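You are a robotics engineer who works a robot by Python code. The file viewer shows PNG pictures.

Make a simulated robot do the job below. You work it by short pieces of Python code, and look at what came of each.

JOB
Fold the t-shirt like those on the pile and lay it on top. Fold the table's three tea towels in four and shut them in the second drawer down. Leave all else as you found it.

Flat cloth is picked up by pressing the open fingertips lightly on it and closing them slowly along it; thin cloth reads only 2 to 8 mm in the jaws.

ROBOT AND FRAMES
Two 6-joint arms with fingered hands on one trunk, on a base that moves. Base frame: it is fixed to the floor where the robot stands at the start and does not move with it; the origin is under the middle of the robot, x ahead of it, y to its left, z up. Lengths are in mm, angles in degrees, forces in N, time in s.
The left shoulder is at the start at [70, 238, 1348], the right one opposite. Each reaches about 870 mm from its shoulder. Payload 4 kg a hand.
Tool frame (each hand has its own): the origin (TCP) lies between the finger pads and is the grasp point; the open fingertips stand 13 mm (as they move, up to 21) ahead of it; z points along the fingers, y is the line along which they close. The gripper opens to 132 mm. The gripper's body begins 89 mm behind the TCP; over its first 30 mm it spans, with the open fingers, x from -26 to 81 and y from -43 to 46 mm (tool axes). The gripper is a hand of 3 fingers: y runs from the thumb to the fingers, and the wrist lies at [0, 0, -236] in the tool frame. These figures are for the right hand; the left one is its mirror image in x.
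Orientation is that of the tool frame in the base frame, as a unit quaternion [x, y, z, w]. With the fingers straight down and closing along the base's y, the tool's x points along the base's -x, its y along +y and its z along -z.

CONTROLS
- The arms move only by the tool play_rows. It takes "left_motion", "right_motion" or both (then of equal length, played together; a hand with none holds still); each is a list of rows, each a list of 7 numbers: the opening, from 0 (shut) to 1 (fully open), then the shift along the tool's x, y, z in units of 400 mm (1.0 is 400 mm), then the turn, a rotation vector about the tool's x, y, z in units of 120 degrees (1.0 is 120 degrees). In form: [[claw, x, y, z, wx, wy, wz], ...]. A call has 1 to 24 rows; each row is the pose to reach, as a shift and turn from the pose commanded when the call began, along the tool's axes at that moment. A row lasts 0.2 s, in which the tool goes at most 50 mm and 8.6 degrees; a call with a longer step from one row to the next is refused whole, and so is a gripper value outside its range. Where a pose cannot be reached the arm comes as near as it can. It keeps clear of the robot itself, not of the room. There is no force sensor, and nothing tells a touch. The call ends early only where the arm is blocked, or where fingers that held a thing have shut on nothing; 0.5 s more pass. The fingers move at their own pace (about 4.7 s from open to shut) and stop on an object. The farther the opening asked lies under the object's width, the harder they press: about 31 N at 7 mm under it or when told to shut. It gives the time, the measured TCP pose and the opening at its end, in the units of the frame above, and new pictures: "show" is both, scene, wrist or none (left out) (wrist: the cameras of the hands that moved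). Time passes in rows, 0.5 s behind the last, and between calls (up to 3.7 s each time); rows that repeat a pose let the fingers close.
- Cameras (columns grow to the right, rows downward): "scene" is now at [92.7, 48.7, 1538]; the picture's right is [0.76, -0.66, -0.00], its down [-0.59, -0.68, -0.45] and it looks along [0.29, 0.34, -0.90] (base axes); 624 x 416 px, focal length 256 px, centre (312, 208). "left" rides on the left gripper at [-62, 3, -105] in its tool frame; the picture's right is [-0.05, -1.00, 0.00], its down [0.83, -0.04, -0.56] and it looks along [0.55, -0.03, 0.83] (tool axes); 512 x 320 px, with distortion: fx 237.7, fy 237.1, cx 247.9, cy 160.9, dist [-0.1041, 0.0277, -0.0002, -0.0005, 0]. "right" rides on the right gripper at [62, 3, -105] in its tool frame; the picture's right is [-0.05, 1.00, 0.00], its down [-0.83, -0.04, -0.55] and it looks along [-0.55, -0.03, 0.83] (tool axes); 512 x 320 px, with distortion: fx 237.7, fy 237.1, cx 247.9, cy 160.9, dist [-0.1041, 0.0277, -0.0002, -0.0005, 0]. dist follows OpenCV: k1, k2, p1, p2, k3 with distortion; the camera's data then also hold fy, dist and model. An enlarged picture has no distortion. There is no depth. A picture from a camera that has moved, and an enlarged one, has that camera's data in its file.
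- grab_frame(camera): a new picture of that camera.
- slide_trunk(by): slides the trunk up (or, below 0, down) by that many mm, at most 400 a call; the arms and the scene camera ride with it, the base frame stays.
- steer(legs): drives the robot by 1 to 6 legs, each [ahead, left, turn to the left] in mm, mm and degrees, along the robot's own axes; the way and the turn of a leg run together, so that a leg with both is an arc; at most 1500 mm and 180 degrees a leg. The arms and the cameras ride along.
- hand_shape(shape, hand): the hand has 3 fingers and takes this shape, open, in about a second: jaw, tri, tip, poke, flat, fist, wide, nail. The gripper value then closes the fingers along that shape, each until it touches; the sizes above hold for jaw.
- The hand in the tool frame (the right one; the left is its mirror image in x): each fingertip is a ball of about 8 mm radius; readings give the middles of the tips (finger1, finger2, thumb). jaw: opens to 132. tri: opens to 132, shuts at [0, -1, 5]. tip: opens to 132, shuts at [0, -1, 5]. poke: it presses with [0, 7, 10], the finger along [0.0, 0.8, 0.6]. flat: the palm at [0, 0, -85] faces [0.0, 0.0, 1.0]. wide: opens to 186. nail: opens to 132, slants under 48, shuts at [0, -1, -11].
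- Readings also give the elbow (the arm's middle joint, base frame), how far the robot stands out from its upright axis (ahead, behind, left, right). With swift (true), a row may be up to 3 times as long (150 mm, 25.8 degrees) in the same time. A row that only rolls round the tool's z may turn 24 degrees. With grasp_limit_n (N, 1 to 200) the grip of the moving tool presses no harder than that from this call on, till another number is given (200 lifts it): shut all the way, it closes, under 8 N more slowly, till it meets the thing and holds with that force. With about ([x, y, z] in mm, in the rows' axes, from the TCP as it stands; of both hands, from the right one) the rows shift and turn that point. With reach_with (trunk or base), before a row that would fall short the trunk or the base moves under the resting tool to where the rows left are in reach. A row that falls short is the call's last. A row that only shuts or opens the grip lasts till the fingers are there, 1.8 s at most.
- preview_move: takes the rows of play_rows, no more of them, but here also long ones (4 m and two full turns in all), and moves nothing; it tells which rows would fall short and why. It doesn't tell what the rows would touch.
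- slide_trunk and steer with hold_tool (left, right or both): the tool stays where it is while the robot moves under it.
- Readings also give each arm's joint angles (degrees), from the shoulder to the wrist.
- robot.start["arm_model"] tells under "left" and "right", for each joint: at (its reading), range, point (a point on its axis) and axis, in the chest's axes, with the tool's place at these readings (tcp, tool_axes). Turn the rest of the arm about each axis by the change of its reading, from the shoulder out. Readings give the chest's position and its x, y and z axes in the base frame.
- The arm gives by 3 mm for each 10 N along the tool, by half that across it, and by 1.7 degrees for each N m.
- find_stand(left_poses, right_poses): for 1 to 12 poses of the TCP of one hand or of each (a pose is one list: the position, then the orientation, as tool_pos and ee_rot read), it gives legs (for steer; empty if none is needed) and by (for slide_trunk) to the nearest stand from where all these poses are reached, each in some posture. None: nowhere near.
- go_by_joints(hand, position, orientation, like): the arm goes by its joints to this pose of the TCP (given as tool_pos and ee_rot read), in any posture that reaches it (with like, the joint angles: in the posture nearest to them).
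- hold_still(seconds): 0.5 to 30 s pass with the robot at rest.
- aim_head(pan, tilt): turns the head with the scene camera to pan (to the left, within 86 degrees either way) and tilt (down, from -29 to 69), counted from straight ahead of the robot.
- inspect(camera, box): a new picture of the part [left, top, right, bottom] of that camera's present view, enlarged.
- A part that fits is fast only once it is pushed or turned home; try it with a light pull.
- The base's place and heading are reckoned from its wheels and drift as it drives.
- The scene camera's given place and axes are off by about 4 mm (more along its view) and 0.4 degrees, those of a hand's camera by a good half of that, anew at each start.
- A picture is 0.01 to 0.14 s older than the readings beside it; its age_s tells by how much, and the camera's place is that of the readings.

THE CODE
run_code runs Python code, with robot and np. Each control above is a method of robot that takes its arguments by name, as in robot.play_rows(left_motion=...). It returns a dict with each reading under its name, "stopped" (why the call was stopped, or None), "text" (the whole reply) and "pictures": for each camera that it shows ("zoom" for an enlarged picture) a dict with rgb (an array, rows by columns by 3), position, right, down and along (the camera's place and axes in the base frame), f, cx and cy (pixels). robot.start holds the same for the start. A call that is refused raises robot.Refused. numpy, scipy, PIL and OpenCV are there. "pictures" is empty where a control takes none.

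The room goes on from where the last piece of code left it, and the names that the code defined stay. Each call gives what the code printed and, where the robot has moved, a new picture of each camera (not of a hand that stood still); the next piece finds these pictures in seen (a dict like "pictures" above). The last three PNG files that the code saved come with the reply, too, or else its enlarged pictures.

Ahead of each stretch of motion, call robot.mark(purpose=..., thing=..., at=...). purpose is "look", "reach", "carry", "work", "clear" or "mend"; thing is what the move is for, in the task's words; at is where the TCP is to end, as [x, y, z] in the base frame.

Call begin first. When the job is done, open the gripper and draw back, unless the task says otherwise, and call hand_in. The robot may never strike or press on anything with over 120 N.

Request:
begin()

```text
The code runs in /workdir/runs/start0.
time: 0.0
left_tool_pos: [279.9, 350.9, 862.2]
left_ee_rot: [0.0, 1.0, 0.0, 0.0]
left_finger_gap: 132.0
left_shape: jaw
left_fingertips: [[-11.3, 74.0, 5.0], [12.3, 74.1, 4.4], [0.2, -74.6, 4.0]]
left_joint angles: [-29.2, 44.4, 0.0, 125.7, 37.6, -88.2, 114.0]
left_elbow: [-16.0, 462.0, 1133.0]
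right_tool_pos: [328.7, -237.0, 773.3]
right_ee_rot: [0.0, 1.0, 0.0, 0.0]
right_finger_gap: 132.0
right_shape: jaw
right_fingertips: [[12.3, 74.8, 4.3], [-12.1, 74.0, 5.6], [0.2, -75.5, 4.4]]
right_joint angles: [-15.7, 0.0, 0.0, 107.4, 0.0, -91.6, -90.0]
right_elbow: [12.0, -238.0, 1031.0]
trunk travel left (down, up): [-793.0, 147.0]
robot x, y, heading: [0.0, -1.9, 0.0]
stands out: [370.0, 240.0, 540.0, 320.0]
chest position: [1.1, 1.0, 1347.4]
chest axes: [[1.0, 0.0, -0.0008], [0.0, 1.0, -0.0007], [0.0008, 0.0007, 1.0]]
head pan, tilt: [49.0, 63.5]
at 0 s; pictures: scene, right, left
```

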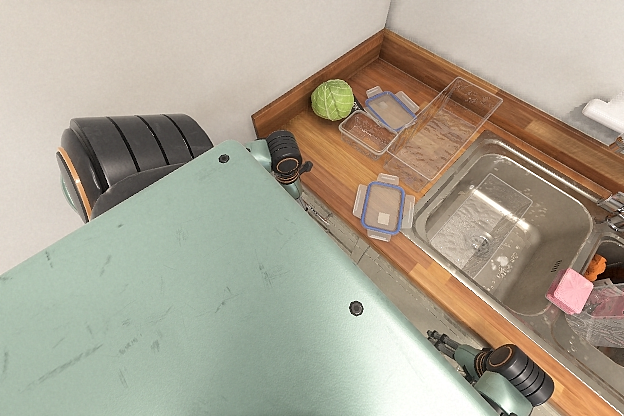

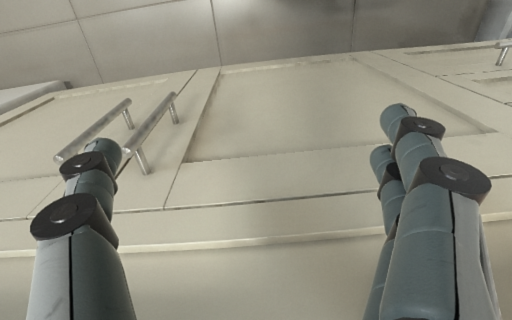

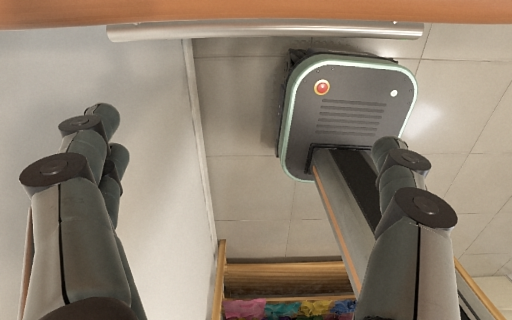

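```python
import json
print({k:(v if k!='pictures' else None) for k,v in robot.start.items() if k not in ('text',)})
from PIL import Image
def save(p,name):
    Image.fromarray(np.asarray(p['rgb']).astype(np.uint8)).save(name)
robot.mark(purpose="look", thing="the table with the t-shirt and tea towels", at=[328.7,-237,773.3])
r=robot.aim_head(pan=-86,tilt=25)
print(r['text'])
save(r['pictures']['scene'],'a1.png')
```

```text
{'stopped': None, 'time': 0.0, 'left_tool_pos': [279.9, 350.9, 862.2], 'left_ee_rot': [0.0, 1.0, 0.0, 0.0], 'left_finger_gap': 132.0, 'left_shape': 'jaw', 'left_fingertips': [[-11.3, 74.0, 5.0], [12.3, 74.1, 4.4], [0.2, -74.6, 4.0]], 'left_joint angles': [-29.2, 44.4, 0.0, 125.7, 37.6, -88.2, 114.0], 'left_elbow': [-16.0, 462.0, 1133.0], 'right_tool_pos': [328.7, -237.0, 773.3], 'right_ee_rot': [0.0, 1.0, 0.0, 0.0], 'right_finger_gap': 132.0, 'right_shape': 'jaw', 'right_fingertips': [[12.3, 74.8, 4.3], [-12.1, 74.0, 5.6], [0.2, -75.5, 4.4]], 'right_joint angles': [-15.7, 0.0, 0.0, 107.4, 0.0, -91.6, -90.0], 'right_elbow': [12.0, -238.0, 1031.0], 'trunk travel left (down, up)': [-793.0, 147.0], 'robot x, y, heading': [0.0, -1.9, 0.0], 'stands out': [370.0, 240.0, 540.0, 320.0], 'chest position': [1.1, 1.0, 1347.4], 'chest axes': [[1.0, 0.0, -0.0008], [0.0, 1.0, -0.0007], [0.0008, 0.0007, 1.0]], 'head pan, tilt': [49.0, 63.5], 'pictures': None, 'arm_model': {'left': {'at': [-29.15, 44.35, 0.0, 125.68, 37.6, -88.2, 114.05], 'range': [[-66.0, 170.0], [-23.0, 147.0], [0.0, 0.0], [2.0, 144.0], [-164.0, 164.0], [-115.0, 115.0], [-172.0, 172.0]], 'point': [[68.9, 166.9, 0.6], [68.9, 236.7, 0.7], [35.4, 304.0, -59.4], [-16.5, 461.0, -214.0], [82.4, 436.8, -240.8], [278.2, 349.3, -247.5], [278.3, 349.4, -302.5]], 'axis': [[0.0, -1.0, -0.0007], [0.8737, 0.0003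, -0.4864], [0.0, 0.0, 0.0], [-0.3401, -0.7146, -0.6113], [-0.9126, 0.4077, 0.0311], [-0.408, -0.913, -0.0019], [-0.0011, -0.0016, 1.0]], 'slides': [False, False, False, False, False, False, False], 'tcp': [278.5, 349.7, -483.8], 'tool_axes': [[-1.0, 0.0005, -0.0011], [0.0005, 1.0, 0.0016], [0.0011, 0.0016, -1.0]]}, 'right': {'at': [-15.75, -0.01, 0.0, 107.36, 0.0, -91.6, -90.0], 'range': [[-66.0, 170.0], [-23.0, 147.0], [0.0, 0.0], [2.0, 144.0], [-164.0, 164.0], [-115.0, 115.0], [-172.0, 172.0]], 'point': [[68.9, -168.8, 0.4], [68.9, -238.6, 0.3], [42.9, -238.5, -92.2], [10.9, -238.3, -316.4], [112.7, -238.3, -343.3], [327.1, -238.3, -337.1], [327.2, -238.3, -392.1]], 'axis': [[0.0, -1.0, -0.0007], [-0.9627, -0.0002, 0.2706], [0.0, 0.0, 0.0], [-0.0001, -1.0, -0.0009], [0.9996, -0.0001, 0.0289], [-0.0001, -1.0, -0.001], [0.001, 0.001, -1.0]], 'slides': [False, False, False, False, False, False, False], 'tcp': [327.4, -238.1, -573.5], 'tool_axes': [[-1.0, 0.0, -0.001], [0.0, 1.0, 0.001], [0.001, 0.001, -1.0]]}}}
time: 2.6
left_tool_pos: [280.0, 350.8, 862.3]
left_ee_rot: [0.0, 1.0, 0.0, -0.001]
left_finger_gap: 132.0
left_shape: jaw
left_fingertips: [[-11.3, 74.0, 5.0], [12.3, 74.1, 4.4], [0.2, -74.6, 4.0]]
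left_joint angles: [-29.1, 44.3, 0.0, 125.7, 37.7, -88.3, 114.0]
left_elbow: [-15.0, 462.0, 1133.0]
right_tool_pos: [328.6, -237.4, 773.3]
right_ee_rot: [0.0, 1.0, -0.001, -0.001]
right_finger_gap: 132.0
right_shape: jaw
right_fingertips: [[12.3, 74.8, 4.3], [-12.1, 74.0, 5.6], [0.2, -75.5, 4.4]]
right_joint angles: [-15.7, 0.0, 0.0, 107.3, 0.0, -91.6, -90.0]
right_elbow: [12.0, -238.0, 1031.0]
trunk travel left (down, up): [-793.0, 147.0]
robot x, y, heading: [0.0, -1.9, 0.0]
stands out: [370.0, 240.0, 540.0, 320.0]
chest position: [1.1, 0.9, 1347.4]
chest axes: [[1.0, 0.0, -0.0008], [0.0, 1.0, -0.0007], [0.0008, 0.0007, 1.0]]
head pan, tilt: [-86.0, 25.0]
at 3 s; pictures: scene, a1.png
```

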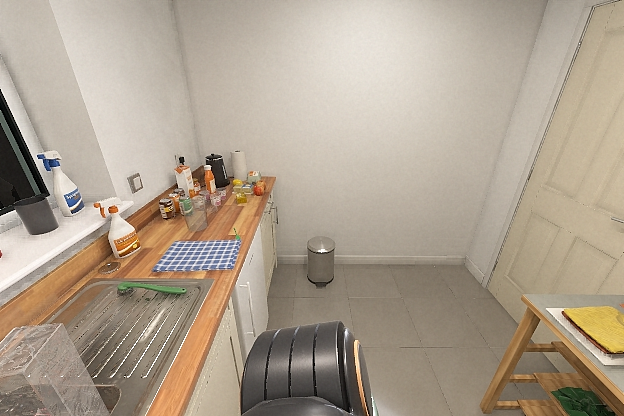

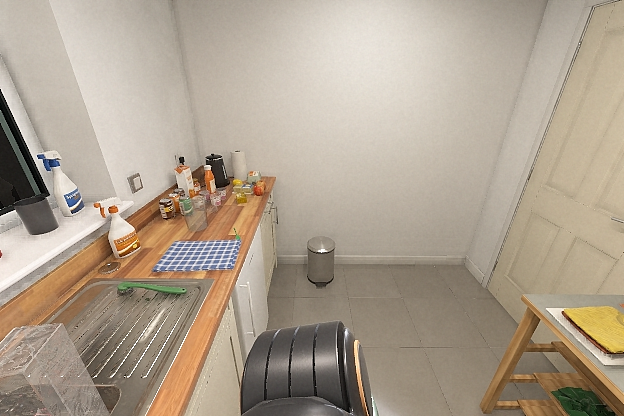

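```python
import cv2
from scipy.spatial.transform import Rotation as Rot
np.set_printoptions(precision=1,suppress=True,linewidth=150)
def ray(p,u,v):
    f=p['f']; fy=p.get('fy',f)
    if p.get('dist') is not None and np.any(np.asarray(p['dist'])!=0):
        K=np.array([[f,0,p['cx']],[0,fy,p['cy']],[0,0,1.]])
        x,y=cv2.undistortPoints(np.array([[[u,v]]],float),K,np.array(p['dist'],float))[0,0]
    else:
        x,y=(u-p['cx'])/f,(v-p['cy'])/fy
    d=np.array(p['along'])+x*np.array(p['right'])+y*np.array(p['down'])
    return np.array(p['position'],float),d/np.linalg.norm(d)
def hit(p,u,v,z=0,ax=2):
    o,d=ray(p,u,v); t=(z-o[ax])/d[ax]; return o+t*d
def proj(p,P):
    P=np.atleast_2d(np.array(P,float))-np.array(p['position'])
    c=np.stack([P@np.array(p['right']),P@np.array(p['down']),P@np.array(p['along'])],1)
    x=c[:,0]/c[:,2]; y=c[:,1]/c[:,2]
    if p.get('dist') is not None:
        k1,k2,p1,p2,k3=p['dist']; r2=x*x+y*y; g=1+k1*r2+k2*r2**2+k3*r2**3
        x,y=x*g+2*p1*x*y+p2*(r2+2*x*x), y*g+p1*(r2+2*y*y)+2*p2*x*y
    return np.stack([x*p['f']+p['cx'],y*p.get('fy',p['f'])+p['cy']],1)
def tri(*obs):
    A=np.zeros((3,3));b=np.zeros(3);rs=[]
    for p,u,v in obs:
        o,d=ray(p,u,v);M=np.eye(3)-np.outer(d,d);A+=M;b+=M@o;rs.append((o,M))
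    X=np.linalg.solve(A,b); return X,[float(np.linalg.norm(M@(X-o))) for o,M in rs]
pA=r['pictures']['scene']
print({k:v for k,v in pA.items() if k!='rgb'})
for n,(u,v) in dict(tleg=(485,411),corner=(466,265),corner2=(275,264),bin=(320,287),door=(489,290)).items(): print(n,hit(pA,u,v,0))
for z in (700,750,800): print(hit(pA,522,296,z),hit(pA,623,395,z))
print(hit(pA,200,410,900),hit(pA,276,178,900))
pL=robot.start['pictures']['left']
print({k:v for k,v in pL.items() if k!='rgb'})
for n,(u,v) in dict(wall1=(196,60),wall2=(215,230),leg=(222,262),b1=(285,170),b2=(415,90)).items(): print(n,hit(pL,u,v,0))
```

```text
{'position': array([  57.9,  -92. , 1592.7]), 'right': array([-1. , -0.1,  0. ]), 'down': array([-0. ,  0.4, -0.9]), 'along': array([ 0.1, -0.9, -0.4]), 'f': 256.1, 'cx': 312.0, 'cy': 208.0, 'age_s': 0.089}
tleg [-828.2 -954.7    0. ]
corner [-1328.6 -2269.3     0. ]
corner2 [  573.5 -2148.5     0. ]
bin [  110.1 -1852.9     0. ]
door [-1363.6 -1921.2     0. ]
[ -873.2 -1086.8   700. ] [-906.3 -654.1  700. ]
[ -821.1 -1031.1   750. ] [-852.3 -622.6  750. ]
[-768.9 -975.4  800. ] [-798.3 -591.1  800. ]
[ 347.5 -421.2  900. ] [  511.7 -2156.7   900. ]
{'position': array([342.4, 354.1, 967.2]), 'right': array([ 0.1, -1. , -0. ]), 'down': array([-0.8, -0. ,  0.6]), 'along': array([-0.6, -0. , -0.8]), 'f': 237.7, 'cx': 247.9, 'cy': 160.9, 'fy': 237.1, 'dist': array([-0.1,  0. , -0. , -0. ,  0. ]), 'model': 'radial', 'age_s': 0.081}
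wall1 [158.2 547.8   0. ]
wall2 [-825.7  498.9    0. ]
leg [-1169.1   460.9     0. ]
b1 [-348.2  133.3    0. ]
b2 [  99.4 -372.9    0. ]
at 3 s; pictures: none, as the robot has not moved
```

```python
r=robot.inspect(camera='scene',box=[480,250,624,416])
save(r['pictures']['zoom'],'z1.png')
r=robot.aim_head(pan=86,tilt=40)
pB=r['pictures']['scene']
```

```text
at 6 s; pictures: scene, z1.png
```

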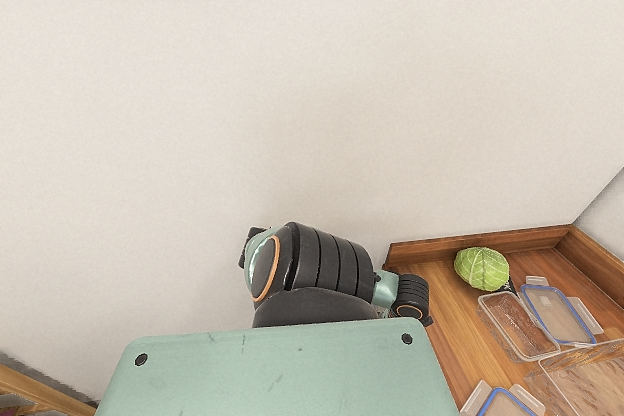

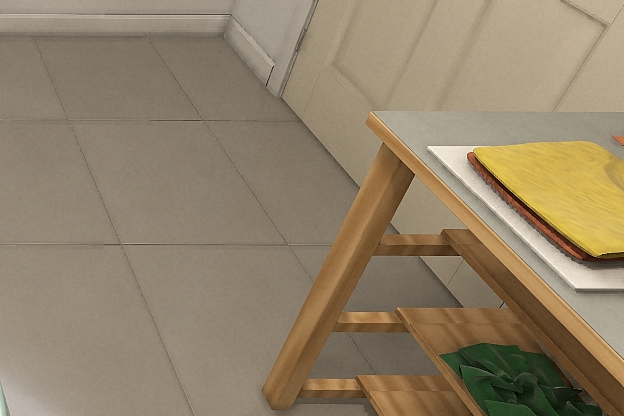

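```python
p0=robot.start['pictures']['scene']
print(tri((p0,252,116),(pB,389,243)))
print(tri((p0,385,29),(pB,573,224)))
for z in (860,900,930):
    print(z,hit(p0,300,182,z),hit(p0,400,268,z),hit(p0,560,412,z),hit(pA,200,410,z),hit(pA,276,178,z))
```

```text
(array([345.8, 624.1, 957.9]), [3.594911105655933, 3.594911105656012])
(array([955.9, 634. , 987.7]), [0.3249550122923586, 0.3249550122921888])
860 [344.6 396.  860. ] [373.2  16.5 860. ] [ 393.8 -405.3  860. ] [ 364.2 -440.2  860. ] [  537.9 -2275.9   860. ]
900 [329.8 375.5 900. ] [356.6  18.4 900. ] [ 376.  -378.5  900. ] [ 347.5 -421.2  900. ] [  511.7 -2156.7   900. ]
930 [318.6 360.1 930. ] [344.2  19.8 930. ] [ 362.7 -358.4  930. ] [ 335. -407.  930.] [  492.1 -2067.3   930. ]
at 6 s; pictures: none, as the robot has not moved
```

```python
robot.mark(purpose="reach", thing="the table with the t-shirt and tea towels", at=[-570,-70,773])
robot.aim_head(pan=0,tilt=42)
r=robot.steer(legs=[[-230,-280,0],[0,0,-176]])
print(r['text'])
pC=r['pictures']['scene']
```

```text
time: 16.9
left_tool_pos: [-451.2, -670.7, 862.4]
left_ee_rot: [0.998, 0.064, 0.001, 0.0]
left_finger_gap: 132.0
left_shape: jaw
left_fingertips: [[-11.3, 74.0, 5.0], [12.3, 74.1, 4.4], [0.2, -74.6, 4.0]]
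left_joint angles: [-29.1, 44.3, 0.0, 125.7, 37.6, -88.3, 114.0]
left_elbow: [-144.0, -743.0, 1133.0]
right_tool_pos: [-574.6, -93.6, 773.2]
right_ee_rot: [0.998, 0.065, 0.001, -0.001]
right_finger_gap: 132.0
right_shape: jaw
right_fingertips: [[12.3, 74.8, 4.3], [-12.1, 74.0, 5.6], [0.2, -75.5, 4.4]]
right_joint angles: [-15.7, 0.0, 0.0, 107.4, 0.0, -91.6, -90.0]
right_elbow: [-261.0, -53.0, 1031.1]
trunk travel left (down, up): [-793.0, 147.0]
robot x, y, heading: [-217.5, -285.9, -172.6]
stands out: [370.0, 250.0, 540.0, 320.0]
chest position: [-219.4, -288.0, 1347.4]
chest axes: [[-0.9918, -0.128, -0.0009], [0.128, -0.9918, -0.0006], [-0.0008, -0.0007, 1.0]]
head pan, tilt: [0.0, 41.9]
at 17 s; pictures: scene, right, left
```

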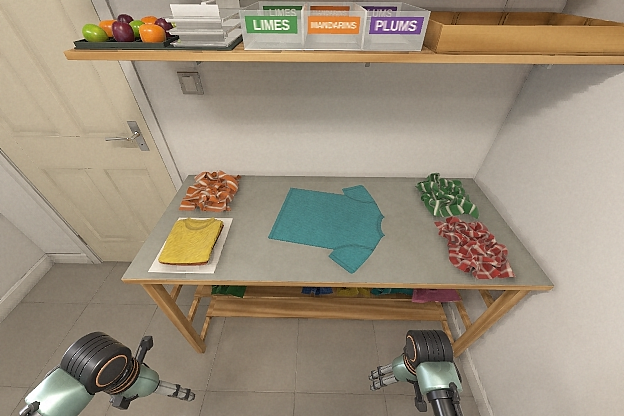

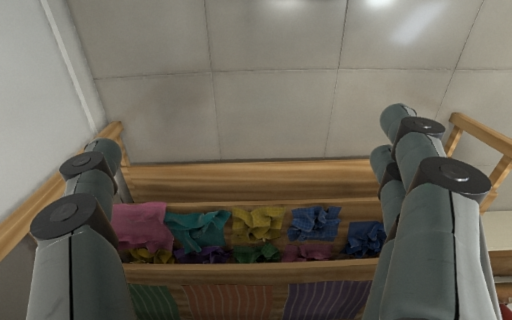

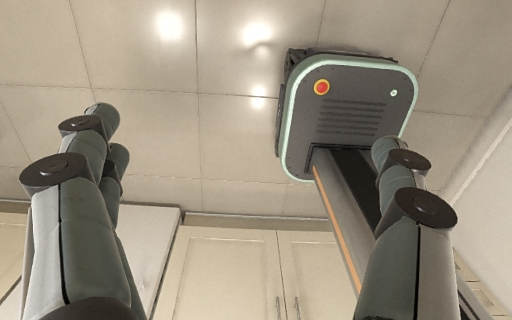

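```python
def zoom(box,name,cam='scene'):
    z=robot.inspect(camera=cam,box=[int(b) for b in box])['pictures']['zoom']; save(z,name); return z
zp=zoom([135,200,255,280],'z1.png')
zs=zoom([250,175,400,275],'z2.png')
zt=zoom([390,165,555,285],'z3.png')
print({k:v for k,v in zp.items() if k!='rgb'}, zp['rgb'].shape)
```

```text
{'position': array([-353. , -305.4, 1566.1]), 'right': array([-0.1,  1. ,  0. ]), 'down': array([ 0.7,  0.1, -0.7]), 'along': array([-0.7, -0.1, -0.7]), 'f': 1331.5, 'cx': 920.4, 'cy': 41.6, 'age_s': 0.094} (416, 624, 3)
at 17 s; pictures: z1.png, z2.png, z3.png
```

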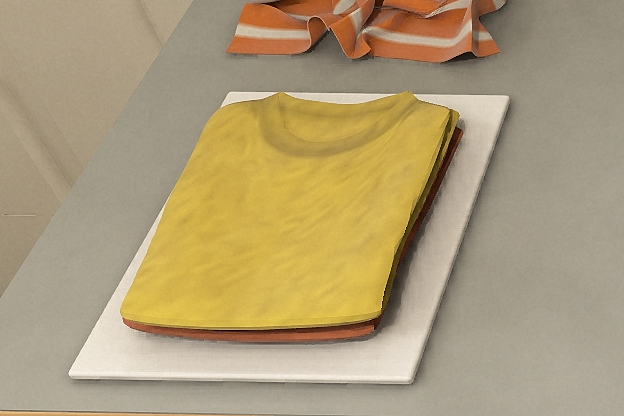

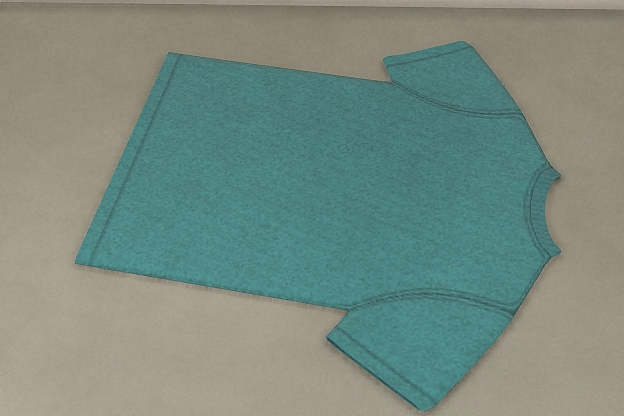

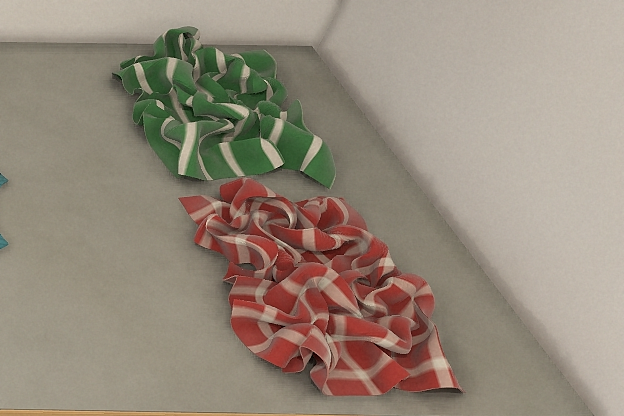

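```python
print(tri((pA,522,296),(pC,122,279)))
for z in (740,760,780):
    print('z',z)
    for n,(u,v) in dict(FL=(122,279),FR=(553,286),BL=(188,175),BR=(474,178)).items(): print(' ',n,hit(pC,u,v,z))
print('legs',hit(pC,202,352,0),hit(pC,457,357,0))
z=760
S=dict(hemFar=(168,52),hemNear=(75,263),pitFar=(393,82),pitNear=(349,310),cuffFarIn=(383,58),cuffFarOut=(467,41),cuffNearIn=(326,337),cuffNearOut=(424,412),shFar=(523,115),shNear=(515,316),neckFar=(561,177),neckNear=(561,252),neckMid=(545,210))
for n,(u,v) in S.items(): print(n,hit(zs,u,v,z))
for n,(u,v) in dict(bFL=(69,377),bFR=(413,382),bBL=(228,92),bBR=(510,96)).items(): print(n,hit(zp,u,v,z+8))
for n,(u,v) in dict(FL=(121,314),FR=(381,314),BL=(214,108),BR=(452,110),nL=(280,92),nR=(409,92)).items(): print(n,hit(zp,u,v,z+35))
```

```text
(array([-734.2, -955.7,  837.9]), [16.067920601368915, 16.06792060136903])
z 740
  FL [ -785.6 -1066.7   740. ]
  FR [-958.4  493.   740. ]
  BL [-1449.1 -1149.8   740. ]
  BR [-1626.   437.   740.]
z 760
  FL [ -775.1 -1048.2   760. ]
  FR [-943.8  473.7  760. ]
  BL [-1422.5 -1129.4   760. ]
  BR [-1595.2   419.    760. ]
z 780
  FL [ -764.7 -1029.8   780. ]
  FR [-929.1  454.3  780. ]
  BL [-1396.  -1108.9   780. ]
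  BR [-1564.3   401.    780. ]
legs [-798.6 -985.9    0. ] [-955.9  429.7    0. ]
hemFar [-1384.2  -550.6   760. ]
hemNear [-1031.6  -577.    760. ]
pitFar [-1360.9  -271.5   760. ]
pitNear [-1007.3  -301.3   760. ]
cuffFarIn [-1406.4  -285.3   760. ]
cuffFarOut [-1455.  -182.   760.]
cuffNearIn [-972.5 -320.6  760. ]
cuffNearOut [-902.1 -228.5  760. ]
shFar [-1319.4  -120.    760. ]
shNear [-1020.4  -143.8   760. ]
neckFar [-1219.9   -84.8   760. ]
neckNear [-1109.1   -93.7   760. ]
neckMid [-1167.   -105.5   760. ]
bFL [-808.  -964.4  768. ]
bFR [-835.1 -724.1  768. ]
bBL [-1091.9 -1000.4   768. ]
bBR [-1118.3  -758.4   768. ]
FL [-845.7 -936.9  795. ]
FR [-869.2 -755.1  795. ]
BL [-1047.7  -978.7   795. ]
BR [-1070.6  -784.3   795. ]
nL [-1072.5  -934.1   795. ]
nR [-1086.2  -827.9   795. ]
at 17 s; pictures: none, as the robot has not moved
```

```python
robot.mark(purpose="look", thing="the drawers", at=[-574.6,-93.6,773.2])
r=robot.aim_head(pan=86,tilt=32)
pD=r['pictures']['scene']
```

```text
at 19 s; pictures: scene
```

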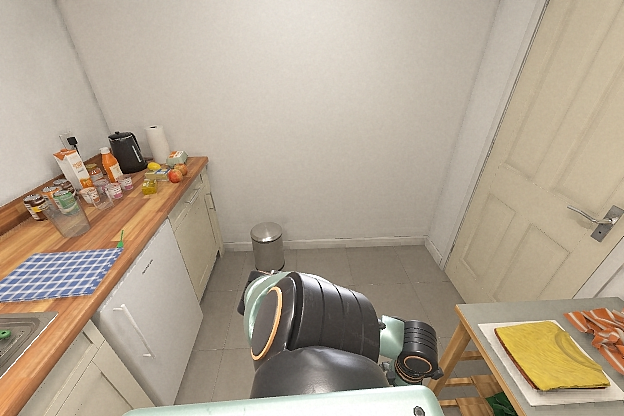

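```python
z1=zoom([120,150,300,330],'z1.png')
zp2=zoom([450,290,624,406],'z2.png')
print(tri((pD,456,305),(pC,122,279)))
print(tri((pD,622,297),(pC,188,175)))
```

```text
(array([ -770.8, -1042.6,   762.1]), [3.4597833853985724, 3.4597833853988287])
(array([-1302.5, -1036.9,   849.4]), [0.8970990034695409, 0.897099003469214])
at 19 s; pictures: z1.png, z2.png
```

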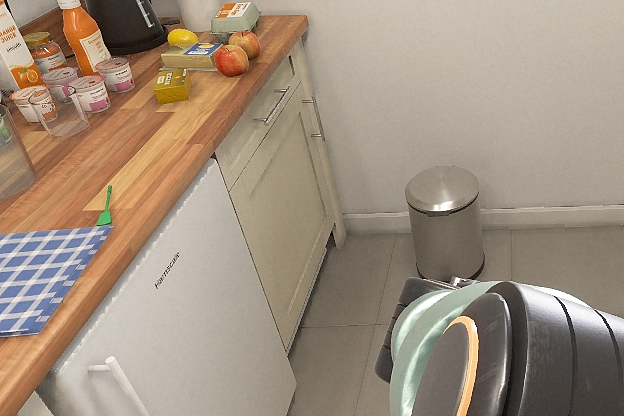

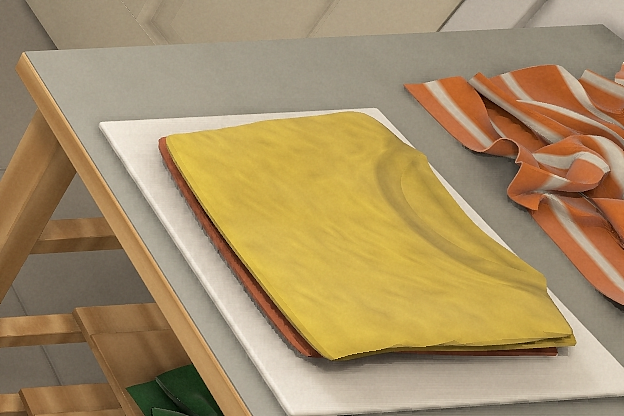

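```python
r=robot.aim_head(pan=-86,tilt=45)
pE=r['pictures']['scene']
save(robot.start['pictures']['right'],'s_r.png')
im=Image.fromarray(p0['rgb']).crop((280,170,480,370)).resize((800,800),Image.LANCZOS); im.save('s0.png')
```

```text
at 22 s; pictures: scene, s_r.png, s0.png
```

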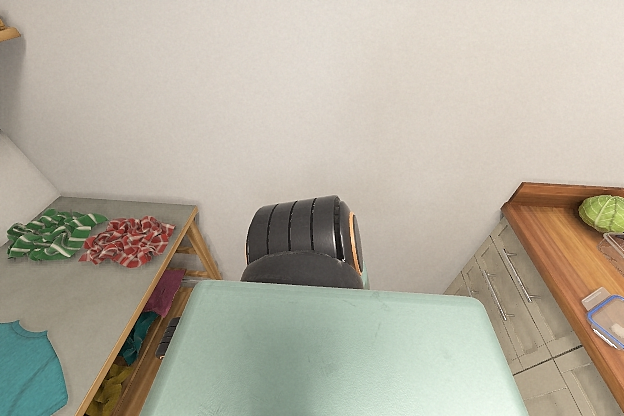

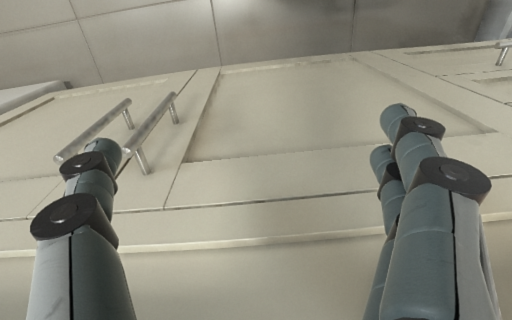

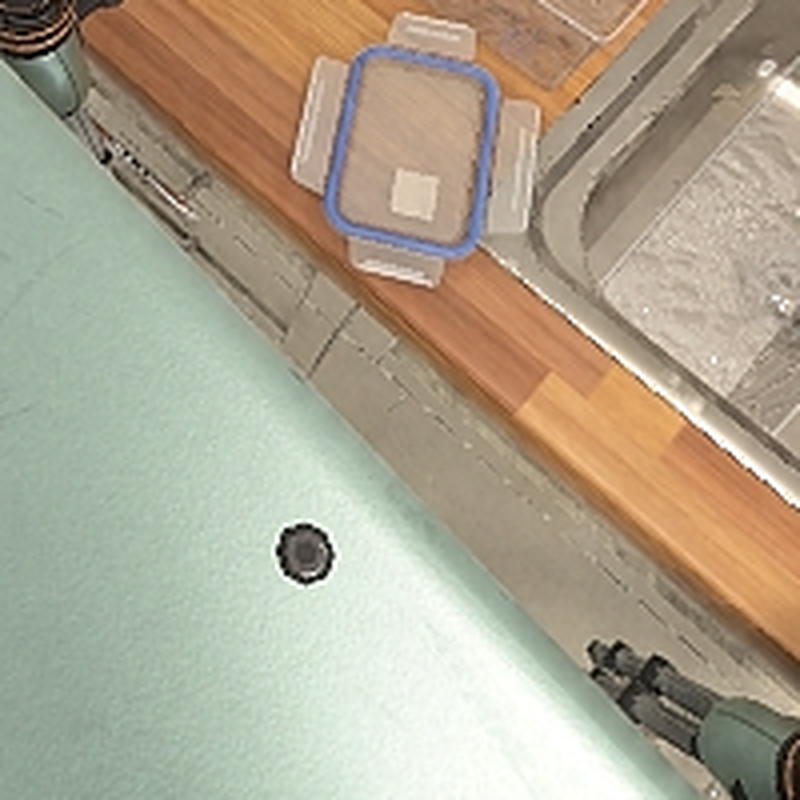

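```python
zd=zoom([430,200,610,400],'z1.png')
zt2=zoom([0,185,205,285],'z2.png')
print(tri((pE,198,206),(pC,553,286)))
print(tri((pE,61,196),(pC,474,178)))
```

```text
(array([-973.7,  512.7,  722.6]), [2.472330149718561, 2.472330149718694])
(array([-1536.3,   384.8,   799.1]), [0.7935868730638574, 0.7935868730641645])
at 22 s; pictures: z1.png, z2.png
```

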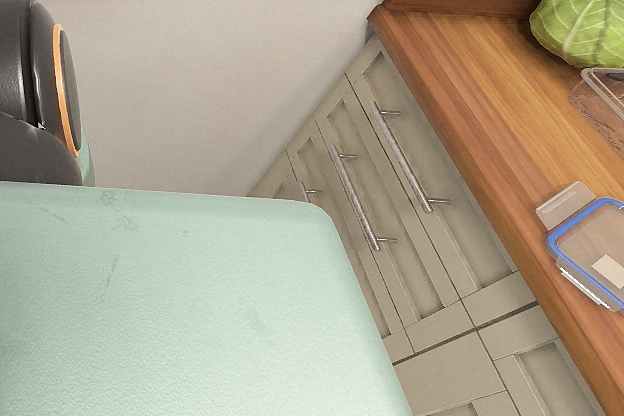

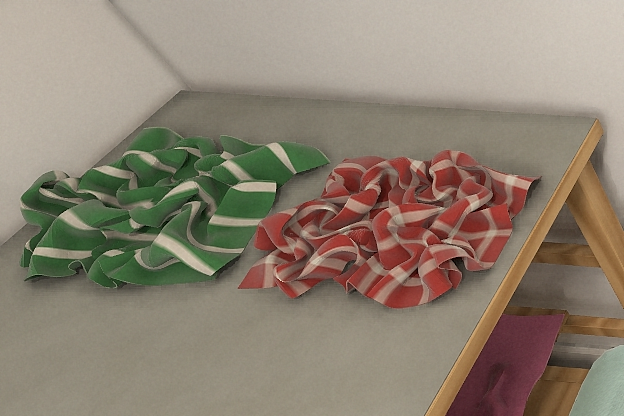

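```python
r=robot.aim_head(pan=0,tilt=55)
pC2=r['pictures']['scene']
pR=robot.grab_frame(camera='right')['pictures']['right']
pLf=robot.grab_frame(camera='left')['pictures']['left']
def big(p,name,s=2,box=None,grid=None):
    im=Image.fromarray(np.asarray(p['rgb']).astype(np.uint8))
    if box: im=im.crop(box)
    im=im.resize((im.width*s,im.height*s),Image.LANCZOS); im.save(name)
big(pR,'r.png'); big(pLf,'l.png'); big(pC2,'c.png')
```

```text
at 24 s; pictures: scene, r.png, l.png, c.png
```

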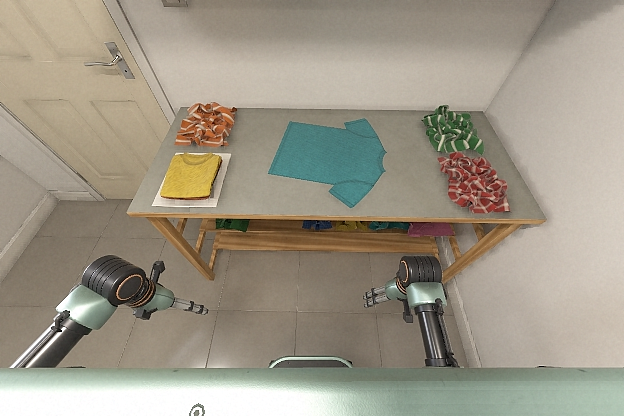

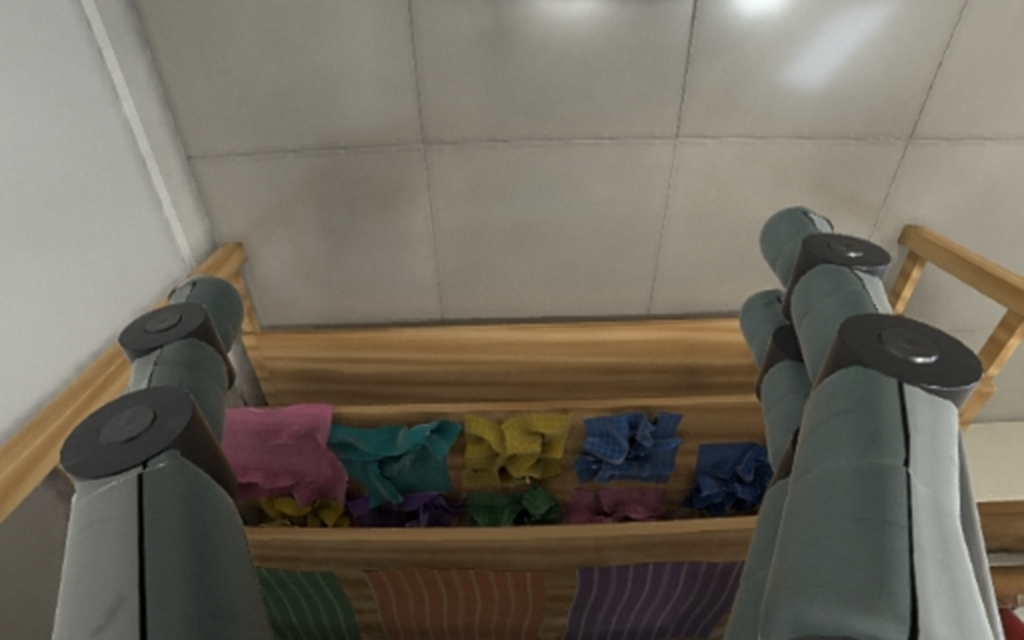

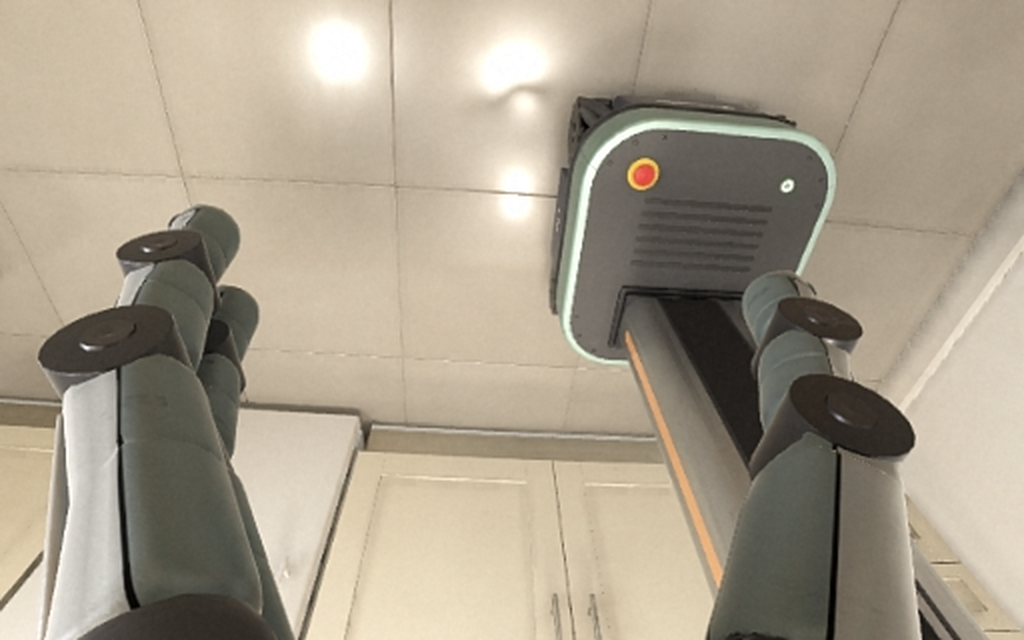

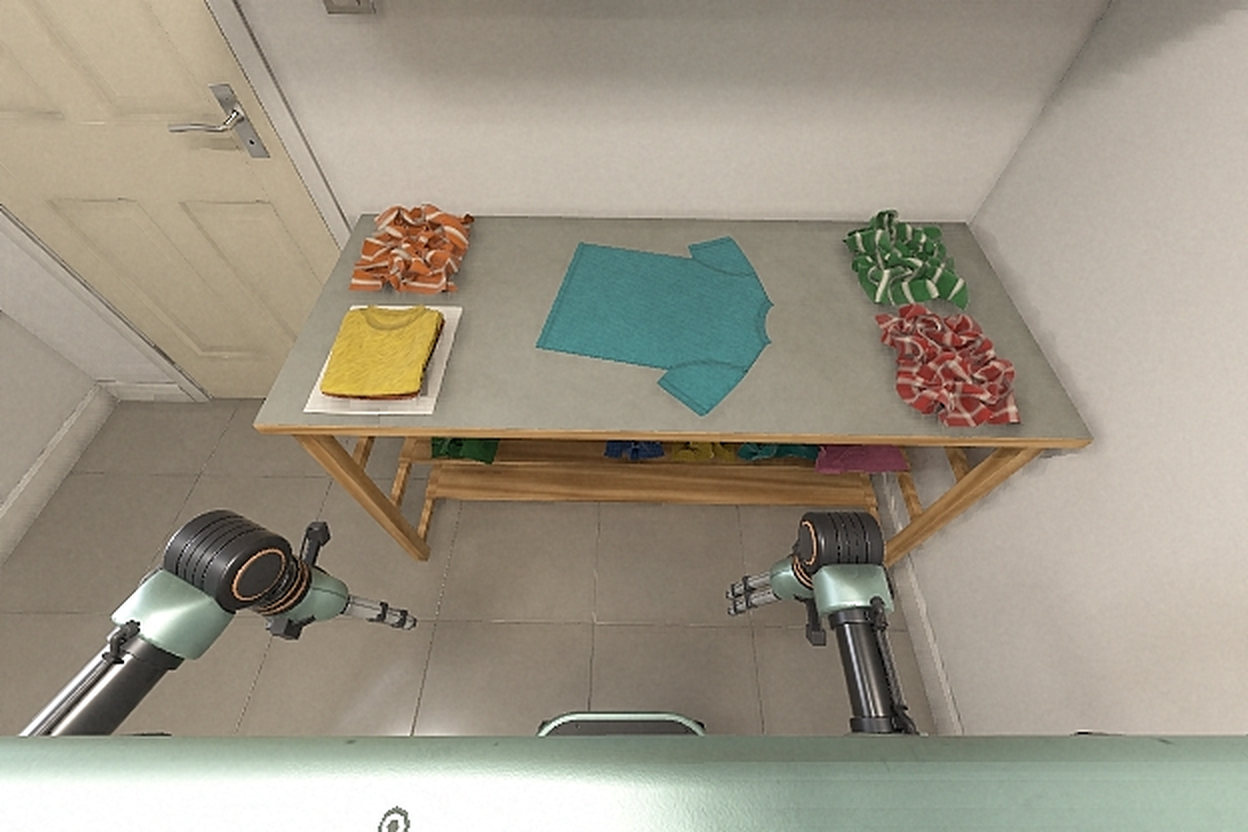

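```python
def line_tri(p1,a1,b1,p2,c2):
    o,d1=ray(p1,*a1);_,d2=ray(p1,*b1);n=np.cross(d1,d2)
    o2,d=ray(p2,*c2);t=((o-o2)@n)/(d@n);return o2+t*d
O=np.array([-775.,-1048,0]);U=np.array([-0.110,0.994,0]);U/=np.linalg.norm(U);V=np.array([-U[1],U[0],0])
def T(P): P=np.array(P,float)-O; return np.array([P@U,P@V,P[2]])
def W(q): return O+q[0]*U+q[1]*V+np.array([0,0,q[2]])
print('low shelf',T(line_tri(pC2,(436/2,498/2),(800/2,505/2),pR,(500/2,322/2))))
print('mid shelf',T(line_tri(pC2,(415/2,462/2),(800/2,472/2),pR,(500/2,400/2))))
print('feet',T(hit(pC2,425/2,560/2,0)),T(hit(pR,240/2,246/2,0)),T(hit(pR,905/2,232/2,0)))
rb=np.array([-217.5,-285.9,0]);h=np.radians(-172.6);Fw=np.array([np.cos(h),np.sin(h),0]);Lf=np.array([-np.sin(h),np.cos(h),0])
def B(P): P=np.array(P)-rb; return np.array([P@Fw,P@Lf,P[2]])
print('base front',B(line_tri(pC2,(580/2,713/2),(665/2,713/2),pLf,(720/2,112/2))))
for z in (150,200,250): print(z,B(hit(pLf,720/2,112/2,z)),B(hit(pLf,562/2,280/2,z)),B(hit(pLf,680/2,296/2,z)))
print('low',B(hit(pLf,680/2,96/2,50)),B(hit(pLf,578/2,100/2,0)))
print('robot',T(rb))
print('chest front at z', [B(hit(pC2,312,368,z)) for z in (1400,1430,1460)], B(pC2['position']))
for z in (750,760,770):
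  print([T(hit(pC2,u/2,v/2,z)) for u,v in [(254,425),(1093,441),(360,215),(968,222)]])
print(T(hit(pC,66,55,1500)), T(hit(pE,20,32,1500)), T(line_tri(pC,(66,55),(623,58),pE,(20,33))))
```

```text
low shelf [936.7 227.2 -13. ]
mid shelf [937.  189.8 282.7]
feet [69.2 12.4  0. ] [1467.9   12.2    0. ] [78.2 18.6  0. ]
base front [237.8  -2.7 193.5]
150 [231.9 -22.8 150. ] [-98.8 201.1 150. ] [-122.3  -44.6  150. ]
200 [238.7   0.3 200. ] [-71.8 210.6 200. ] [-93.8 -20.2 200. ]
250 [245.5  23.4 250. ] [-44.7 220.  250. ] [-65.3   4.3 250. ]
low [239.4  13.4  50. ] [211.8 190.    0. ]
robot [ 696.2 -637.9    0. ]
chest front at z [array([ 132.4,    2. , 1400. ]), array([ 130.9,    2. , 1430. ]), array([ 129.4,    2.1, 1460. ])] [ 125.     2.1 1548. ]
[array([-12.1,   8. , 750. ]), array([1543.8,    4.7,  750. ]), array([-21.3, 668.4, 750. ]), array([1556.5,  671.6,  750. ])]
[array([ -3.3,   1.5, 760. ]), array([1533.1,   -1.8,  760. ]), array([-12.4, 653.6, 760. ]), array([1545.7,  656.7,  760. ])]
[array([  5.5,  -5. , 770. ]), array([1522.5,   -8.3,  770. ]), array([ -3.5, 638.8, 770. ]), array([1534.8,  641.9,  770. ])]
[ 403.9 -171.  1500. ] [1077.6 -231.6 1500. ] [1610.5  381.1 1388.6]
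at 24 s; pictures: none, as the robot has not moved
```

```python
za=zoom([380,205,500,285],'z1.png')
zb=zoom([60,110,240,230],'z2.png',cam='right')
AM=robot.start['arm_model']
def fk(side,q):
    m=AM[side];R=np.eye(3);t=np.zeros(3);pts=[]
    for i in range(7):
        p=np.array(m['point'][i]);a=np.array(m['axis'][i]);pts.append(R@p+t)
        if np.linalg.norm(a)<.5: continue
        Ri=Rot.from_rotvec(a/np.linalg.norm(a)*np.radians(q[i]-m['at'][i])).as_matrix()
        t=R@(p-Ri@p)+t;R=R@Ri
    return R@np.array(m['tcp'])+t, R@np.array(m['tool_axes']).T, pts
print(fk('left',AM['left']['at'])[:2])
for s in ('left','right'):
    print(s,[ (fk(s,[0,0,0,0,0,0,0])[i]) for i in (0,1)], np.array(fk(s,[0]*7)[2]))
```

```text
(array([ 278.5,  349.7, -483.8]), array([[-1.,  0.,  0.],
       [ 0.,  1.,  0.],
       [-0.,  0., -1.]]))
left [array([  69.5,  237.3, -871.8]), array([[ 0.,  1.,  0.],
       [ 1., -0.,  0.],
       [ 0.,  0., -1.]])] [[  68.9  166.9    0.6]
 [  68.9  236.7    0.7]
 [  68.9  236.7  -95.6]
 [  99.   236.9 -319.9]
 [  69.2  237.  -420.9]
 [  69.3  237.1 -635.5]
 [  69.4  237.2 -690.5]]
right [array([  69.7, -238. , -872.1]), array([[ 0.,  1.,  0.],
       [ 1., -0.,  0.],
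       [ 0.,  0., -1.]])] [[  68.9 -168.8    0.4]
 [  68.9 -238.6    0.3]
 [  69.  -238.5  -95.8]
 [  99.1 -238.4 -320.3]
 [  69.3 -238.3 -421.3]
 [  69.5 -238.1 -635.7]
 [  69.6 -238.1 -690.7]]
at 24 s; pictures: z1.png, z2.png
```

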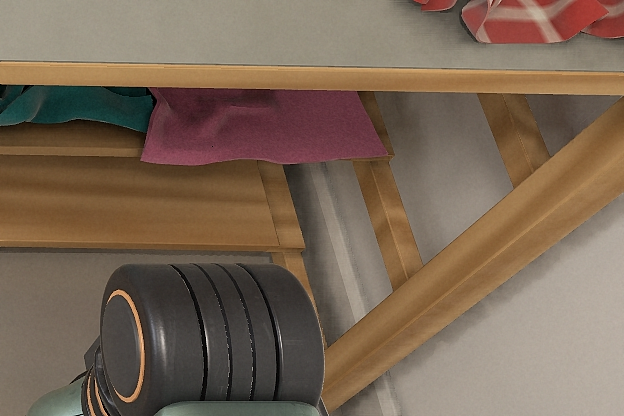

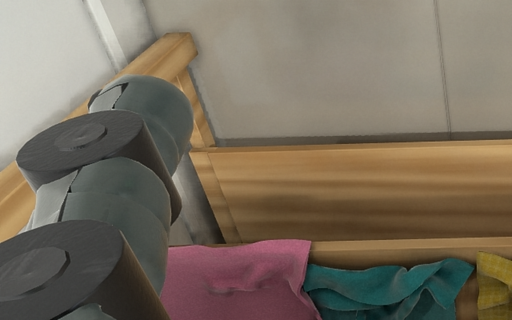

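```python
X,e=tri((za,305,247),(zb,189,151));print('low corner',T(X),e)
X,e=tri((za,140,160),(zb,311,240));print('pink corner',T(X),e)
from scipy.optimize import least_squares
IDX=[0,1,3,4,5,6]
def ik(side,P,R,q0):
    rg=np.array(AM[side]['range'])[IDX]
    def f(x):
        q=np.zeros(7);q[IDX]=x;p,r,_=fk(side,q)
        return np.r_[(p-P),200*Rot.from_matrix(r@R.T).as_rotvec()]
    x0=np.clip(np.array(q0)[IDX],rg[:,0]+.1,rg[:,1]-.1)
    s=least_squares(f,x0,bounds=(rg[:,0],rg[:,1]),xtol=1e-4,ftol=1e-4,max_nfev=40)
    q=np.zeros(7);q[IDX]=s.x;return q,float(np.linalg.norm(s.fun))
# tool orientation in the table frame: yaw = direction of the tool's y (thumb->fingers), degrees from +u; lean = fingers point toward (lu,lv), degrees
def ori(yaw,lu=0,lv=0):
    y=np.array([np.cos(np.radians(yaw)),np.sin(np.radians(yaw)),0]);z=np.array([0,0,-1.]);R=np.stack([np.cross(y,z),y,z],1)
    return Rot.from_rotvec(np.radians([lv,-lu,0])).as_matrix()@R
print(ori(180,0,30))
def chk(side,stand,cz,P,R,q0=None):
    # stand=(u,v) of the robot facing +v
    M=np.array([[0,1,0],[-1,0,0],[0,0,1.]])
    q0=q0 if q0 is not None else AM[side]['at']
    return ik(side,M@(np.array(P,float)-np.array([stand[0],stand[1],cz])),M@R,q0)
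for cz in (1347,1250,1200):
  for lv in (0,15,30):
    print(cz,lv,chk('left',(740,-120),cz,(570,540,770),ori(170,0,lv)),chk('right',(740,-120),cz,(920,565,770),ori(170,0,lv)))
```

```text
low corner [1472.   178.8   87.3] [9.334897896110098, 9.334897896110267]
pink corner [1213.   183.4  293.1] [6.915301748363746, 6.91530174836372]
[[-0.  -1.   0. ]
 [-0.9  0.   0.5]
 [-0.5  0.  -0.9]]
1347 0 (array([ 53.3,  -5.6,   0. ,  10.8,  -3.6, -57.8,  86. ]), 33.47195541592682) (array([ 53.8,  -4.7,   0. ,  10.8,  -3. , -55.5, -74.9]), 48.480721536446545)
1347 15 (array([ 48.6,  -6.1,   0. ,  16. ,  -6.6, -50. ,  87.6]), 7.074047577742561e-11) (array([ 51.7,  -5. ,   0. ,  10.7,  -5.5, -45.1, -73.3]), 15.14241187190939)
1347 30 (array([ 27.9,  -6.9,   0. ,  47.7,  -9.6, -46. ,  86.5]), 2.952792401516631e-07) (array([ 35.7,  -5.6,   0. ,  35. ,  -8.6, -41.1, -73. ]), 1.3959659295316331e-08)
1250 0 (array([ 62. ,  -6. ,   0. ,  10.8,  -2.9, -72.4,  86.1]), 2.797235198880027) (array([ 62.4,  -5. ,   0. ,  10.8,  -2.5, -69.6, -74.8]), 17.825718536970736)
1250 15 (array([ 36.8,  -7.3,   0. ,  55.5,  -6.9, -77.6,  84.2]), 2.302734107843495e-08) (array([ 43.6,  -5.9,   0. ,  44. ,  -5.5, -72.8, -75.6]), 1.6966621455865322e-12)
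1250 30 (array([ 24. ,  -8.5,   0. ,  71.3,  -9.3, -65.6,  83. ]), 1.76561938841051e-06) (array([ 29.3,  -6.9,   0. ,  63.6,  -7.8, -63.1, -76.6]), 1.0936067987598391e-11)
1200 0 (array([ 54.8,  -6.4,   0. ,  34. ,  -3.6, -89. ,  85.3]), 3.052436790270824e-07) (array([ 67. ,  -5.2,   0. ,  10.7,  -2.1, -76.5, -74.8]), 6.385014467508548)
1200 15 (array([ 37.1,  -7.9,   0. ,  64. ,  -7.3, -86.3,  83.5]), 2.509854583825315e-10) (array([ 42.9,  -6.3,   0. ,  54.2,  -5.7, -82.4, -76.3]), 1.184799260708018e-08)
1200 30 (array([ 24.8,  -9.4,   0. ,  79.2,  -9.7, -74.2,  81.8]), 2.0608419243525335e-07) (array([ 29.6,  -7.5,   0. ,  72. ,  -8. , -71.9, -77.6]), 3.4346801401864143e-07)
at 24 s; pictures: none, as the robot has not moved
```

```python
from scipy.spatial.transform import Slerp
SIDES=('left','right')
last={'r':r}
cmd={}
def upd(r):
    last['r']=r
    return r
def meas(s):
    r=last['r'];return np.array(r[s+'_tool_pos'],float),Rot.from_quat(r[s+'_ee_rot']).as_matrix()
def sync(sides=SIDES):
    for s in sides:
        P,R=meas(s);g=cmd[s][2] if s in cmd else 132.
        cmd[s]=(P,R,g)
def TM(): return np.stack([U,V,[0,0,1.]],1)
def cur(s):  # commanded pose in the table frame
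    P,R,g=cmd[s];return T(P),TM().T@R,g
def ease(t): return 0.5*t+0.5*(3*t*t-2*t**3)
def ang(R0,R1): return np.degrees(np.linalg.norm(Rot.from_matrix(R0.T@R1).as_rotvec()))
def mixR(R0,R1,t): return R0@Rot.from_rotvec(t*Rot.from_matrix(R0.T@R1).as_rotvec()).as_matrix()
from scipy.interpolate import PchipInterpolator
def nrows(keys,vs=36,ws=6.5):
    return sum(max(np.linalg.norm(np.array(b[0])-a[0])/vs,ang(a[1],b[1])/ws,1e-3) for a,b in zip(keys,keys[1:]))
def curve(keys,n,ts=None,e=ease):
    # keys: (P,R,g) in the table frame; a smooth path of n rows through them
    if ts is None:
        ts=np.r_[0,np.cumsum([nrows([a,b]) for a,b in zip(keys,keys[1:])])]
    ts=np.array(ts,float)/ts[-1]
    Ps=np.array([k[0] for k in keys],float);f=PchipInterpolator(ts,Ps) 
    sl=Slerp(ts,Rot.from_matrix([k[1] for k in keys]))
    out=[]
    for i in range(1,n+1):
        t=min(1,max(0,e(i/n)));out.append((f(t),sl(t).as_matrix(),float(np.interp(t,ts,[k[2] for k in keys]))))
    return out
def plan(vs=36,ws=6.3,n=None,ts=None,**k):
    ks={s:[cur(s)]+list(v) for s,v in k.items() if v is not None}
    if n is None: n=max(2,int(np.ceil(max(nrows(v,vs,ws) for v in ks.values()))))
    return {s:curve(v,n,ts) for s,v in ks.items()}
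def chest(s,P,R,dz=0):
    r=last['r'];A=np.array(r['chest axes']);c=np.array(r['chest position'])+[0,0,dz]
    return A@(W(P)-c),A@TM()@R
def check(paths,dz=0,verbose=False,q0s=None):
    ok=True
    for s,p in paths.items():
        q=np.array(last['r'][s+'_joint angles']) if q0s is None else q0s[s];qs=[];es=[]
        for P,R,g in p:
            q,e=ik(s,*chest(s,P,R,dz),q);qs.append(q);es.append(e)
        qs=np.array(qs);es=np.array(es)
        st=max([np.linalg.norm(np.array(b[0])-a[0]) for a,b in zip(p,p[1:])]+[0]);sa=max([ang(a[1],b[1]) for a,b in zip(p,p[1:])]+[0])
        print(s,'n',len(p),'err %.1f@%d'%(es.max(),es.argmax()),'step %.0f %.1f'%(st,sa),'min',qs.min(0)[IDX].round(),'max',qs.max(0)[IDX].round())
        ok&=es.max()<1
    return ok
def torows(s,p):
    P0,R0,_=cmd[s];rows=[]
    for P,R,g in p:
        d=R0.T@(W(P)-P0)/400;w=np.degrees(Rot.from_matrix(R0.T@TM()@R).as_rotvec())/120
        rows.append([float(np.clip(g/132,0,1))]+[float(x) for x in d]+[float(x) for x in w])
    return rows
def play(paths,show='none',quiet=False,**kw):
    n=len(next(iter(paths.values())));i=0
    while i<n:
        left=n-i;m=int(np.ceil(left/np.ceil(left/24)))
        while True:
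            rows={s+'_motion':torows(s,p[i:i+m]) for s,p in paths.items()}
            if max(np.abs(np.array(v)[:,4:]).max() for v in rows.values())<=1.4 or m==1: break
            m-=1
        r=upd(robot.play_rows(**rows,show=show if i+m>=n else 'none',**kw))
        for s,p in paths.items():
            P,R,g=p[i+m-1];cmd[s]=(W(P),TM()@R,g)
        i+=m
        if r['stopped']:
            print('STOPPED',r['stopped'],'chunk end',i);print(r['text']);break
    if not quiet: status(paths.keys())
    return r
def status(sides=SIDES):
    r=last['r']
    for s in sides:
        P,R=meas(s);print(s,'at',T(P),'off',T(P)-T(cmd[s][0]),'ang %.1f'%ang(R,cmd[s][1]),'gap',r[s+'_finger_gap'],'tips',r[s+'_fingertips'],'q',r[s+'_joint angles'])
    print('t',r['time'],'chest z',r['chest position'][2])
def mark(purpose,thing,P): robot.mark(purpose=purpose,thing=thing,at=[float(x) for x in W(P)])
sync()
print(cur('left'),cur('right'))
rT=T(rb)
pl=plan(n=24,left=[(rT+[-250,350,1010],ori(180,0,20),40)],right=[(rT+[250,330,900],ori(90,0,10),86),(rT+[250,350,1010],ori(12,0,20),40)])
pl['right']=curve([cur('right'),(rT+[250,335,900],ori(96,0,10),86),(rT+[250,350,1010],ori(12,0,20),40)],24,e=lambda t:0.75*t+0.25*(3*t*t-2*t**3))
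check(pl)
```

```text
(array([ 339.3, -363.6,  862.3]), array([[ 0., -1., -0.],
       [-1., -0., -0.],
       [ 0.,  0., -1.]]), 132.0) (array([ 926.3, -304. ,  773.3]), array([[ 0., -1.,  0.],
       [-1., -0., -0.],
       [ 0., -0., -1.]]), 132.0)
left n 24 err 16.7@23 step 10 1.0 min [ -29.    9.  126.   10. -115.   98.] max [-10.  44. 144.  37. -89. 117.]
right n 24 err 21.6@23 step 11 8.0 min [ -21.    1.  109.    1. -115.  -84.] max [-10.  18. 144.  18. -93.  95.]
at 24 s; pictures: none, as the robot has not moved
```

```python
e2=lambda t:0.75*t+0.25*(3*t*t-2*t**3)
pl=plan(n=24,left=[(rT+[-260,430,985],ori(180,0,25),40)])
pl['right']=curve([cur('right'),(rT+[250,370,890],ori(90,0,12),86),(rT+[260,430,985],ori(5,0,25),40)],24,e=e2)
check(pl)
print(rT)
```

```text
left n 24 err 0.0@16 step 11 1.3 min [ -28.    7.  126.    7. -103.   94.] max [ -6.  44. 134.  37. -89. 114.]
right n 24 err 0.0@10 step 11 8.3 min [ -17.    1.  109.    1. -102.  -84.] max [ -8.  17. 136.  16. -92.  96.]
[ 696.2 -637.9    0. ]
at 24 s; pictures: none, as the robot has not moved
```

```python
mark("reach","the t-shirt",[1000,300,985])
r=play(pl)
if not r['stopped']:
    r=upd(robot.steer(legs=[[515,-45,-1.1]]));print(r['text']);sync()
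    print(T(np.r_[r['robot x, y, heading'][:2],0]))
    pF=r['pictures']['scene']
```

```text
left at [ 437.7 -208.3  986.3] off [ 1.6 -0.4  1.3] ang 0.2 gap 40.0 tips [[-12.5, 28.3, 5.5], [11.8, 28.1, 4.8], [0.6, -29.0, 4.1]] q [-5.8, 6.9, 0.0, 134.6, 6.7, -103.6, 94.2]
right at [ 957.6 -208.8  985.5] off [ 1.5 -0.9  0.5] ang 0.2 gap 39.6 tips [[12.0, 29.3, 6.4], [-11.2, 29.5, 6.7], [0.7, -30.6, 4.1]] q [-8.2, 15.5, 0.0, 136.2, 12.6, -101.7, 97.3]
t 30.4 chest z 1347.4
time: 33.8
left_tool_pos: [-1130.7, -602.1, 985.8]
left_ee_rot: [0.975, 0.048, -0.215, 0.01]
left_finger_gap: 40.0
left_shape: jaw
left_fingertips: [[-12.5, 28.3, 5.5], [11.8, 28.1, 4.8], [0.6, -29.0, 4.1]]
left_joint angles: [-5.7, 7.0, 0.0, 134.6, 6.8, -103.5, 94.2]
left_elbow: [-764.0, -586.0, 1028.0]
right_tool_pos: [-1181.8, -84.4, 985.0]
right_ee_rot: [-0.09, 0.972, 0.0, -0.216]
right_finger_gap: 39.6
right_shape: jaw
right_fingertips: [[11.8, 28.1, 5.5], [-11.9, 28.0, 6.0], [0.7, -30.6, 4.1]]
right_joint angles: [-8.2, 15.4, 0.0, 136.1, 12.6, -101.8, 97.2]
right_elbow: [-822.0, 11.0, 1038.0]
trunk travel left (down, up): [-793.0, 147.0]
robot x, y, heading: [-730.8, -300.1, -173.5]
stands out: [460.0, 260.0, 330.0, 380.0]
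chest position: [-731.8, -303.1, 1347.4]
chest axes: [[-0.993, -0.1178, -0.0022], [0.1178, -0.993, 0.0002], [-0.0022, 0.0, 1.0]]
head pan, tilt: [0.1, 55.1]
[ 738.5 -126.2    0. ]
at 34 s; pictures: scene, right, left
```

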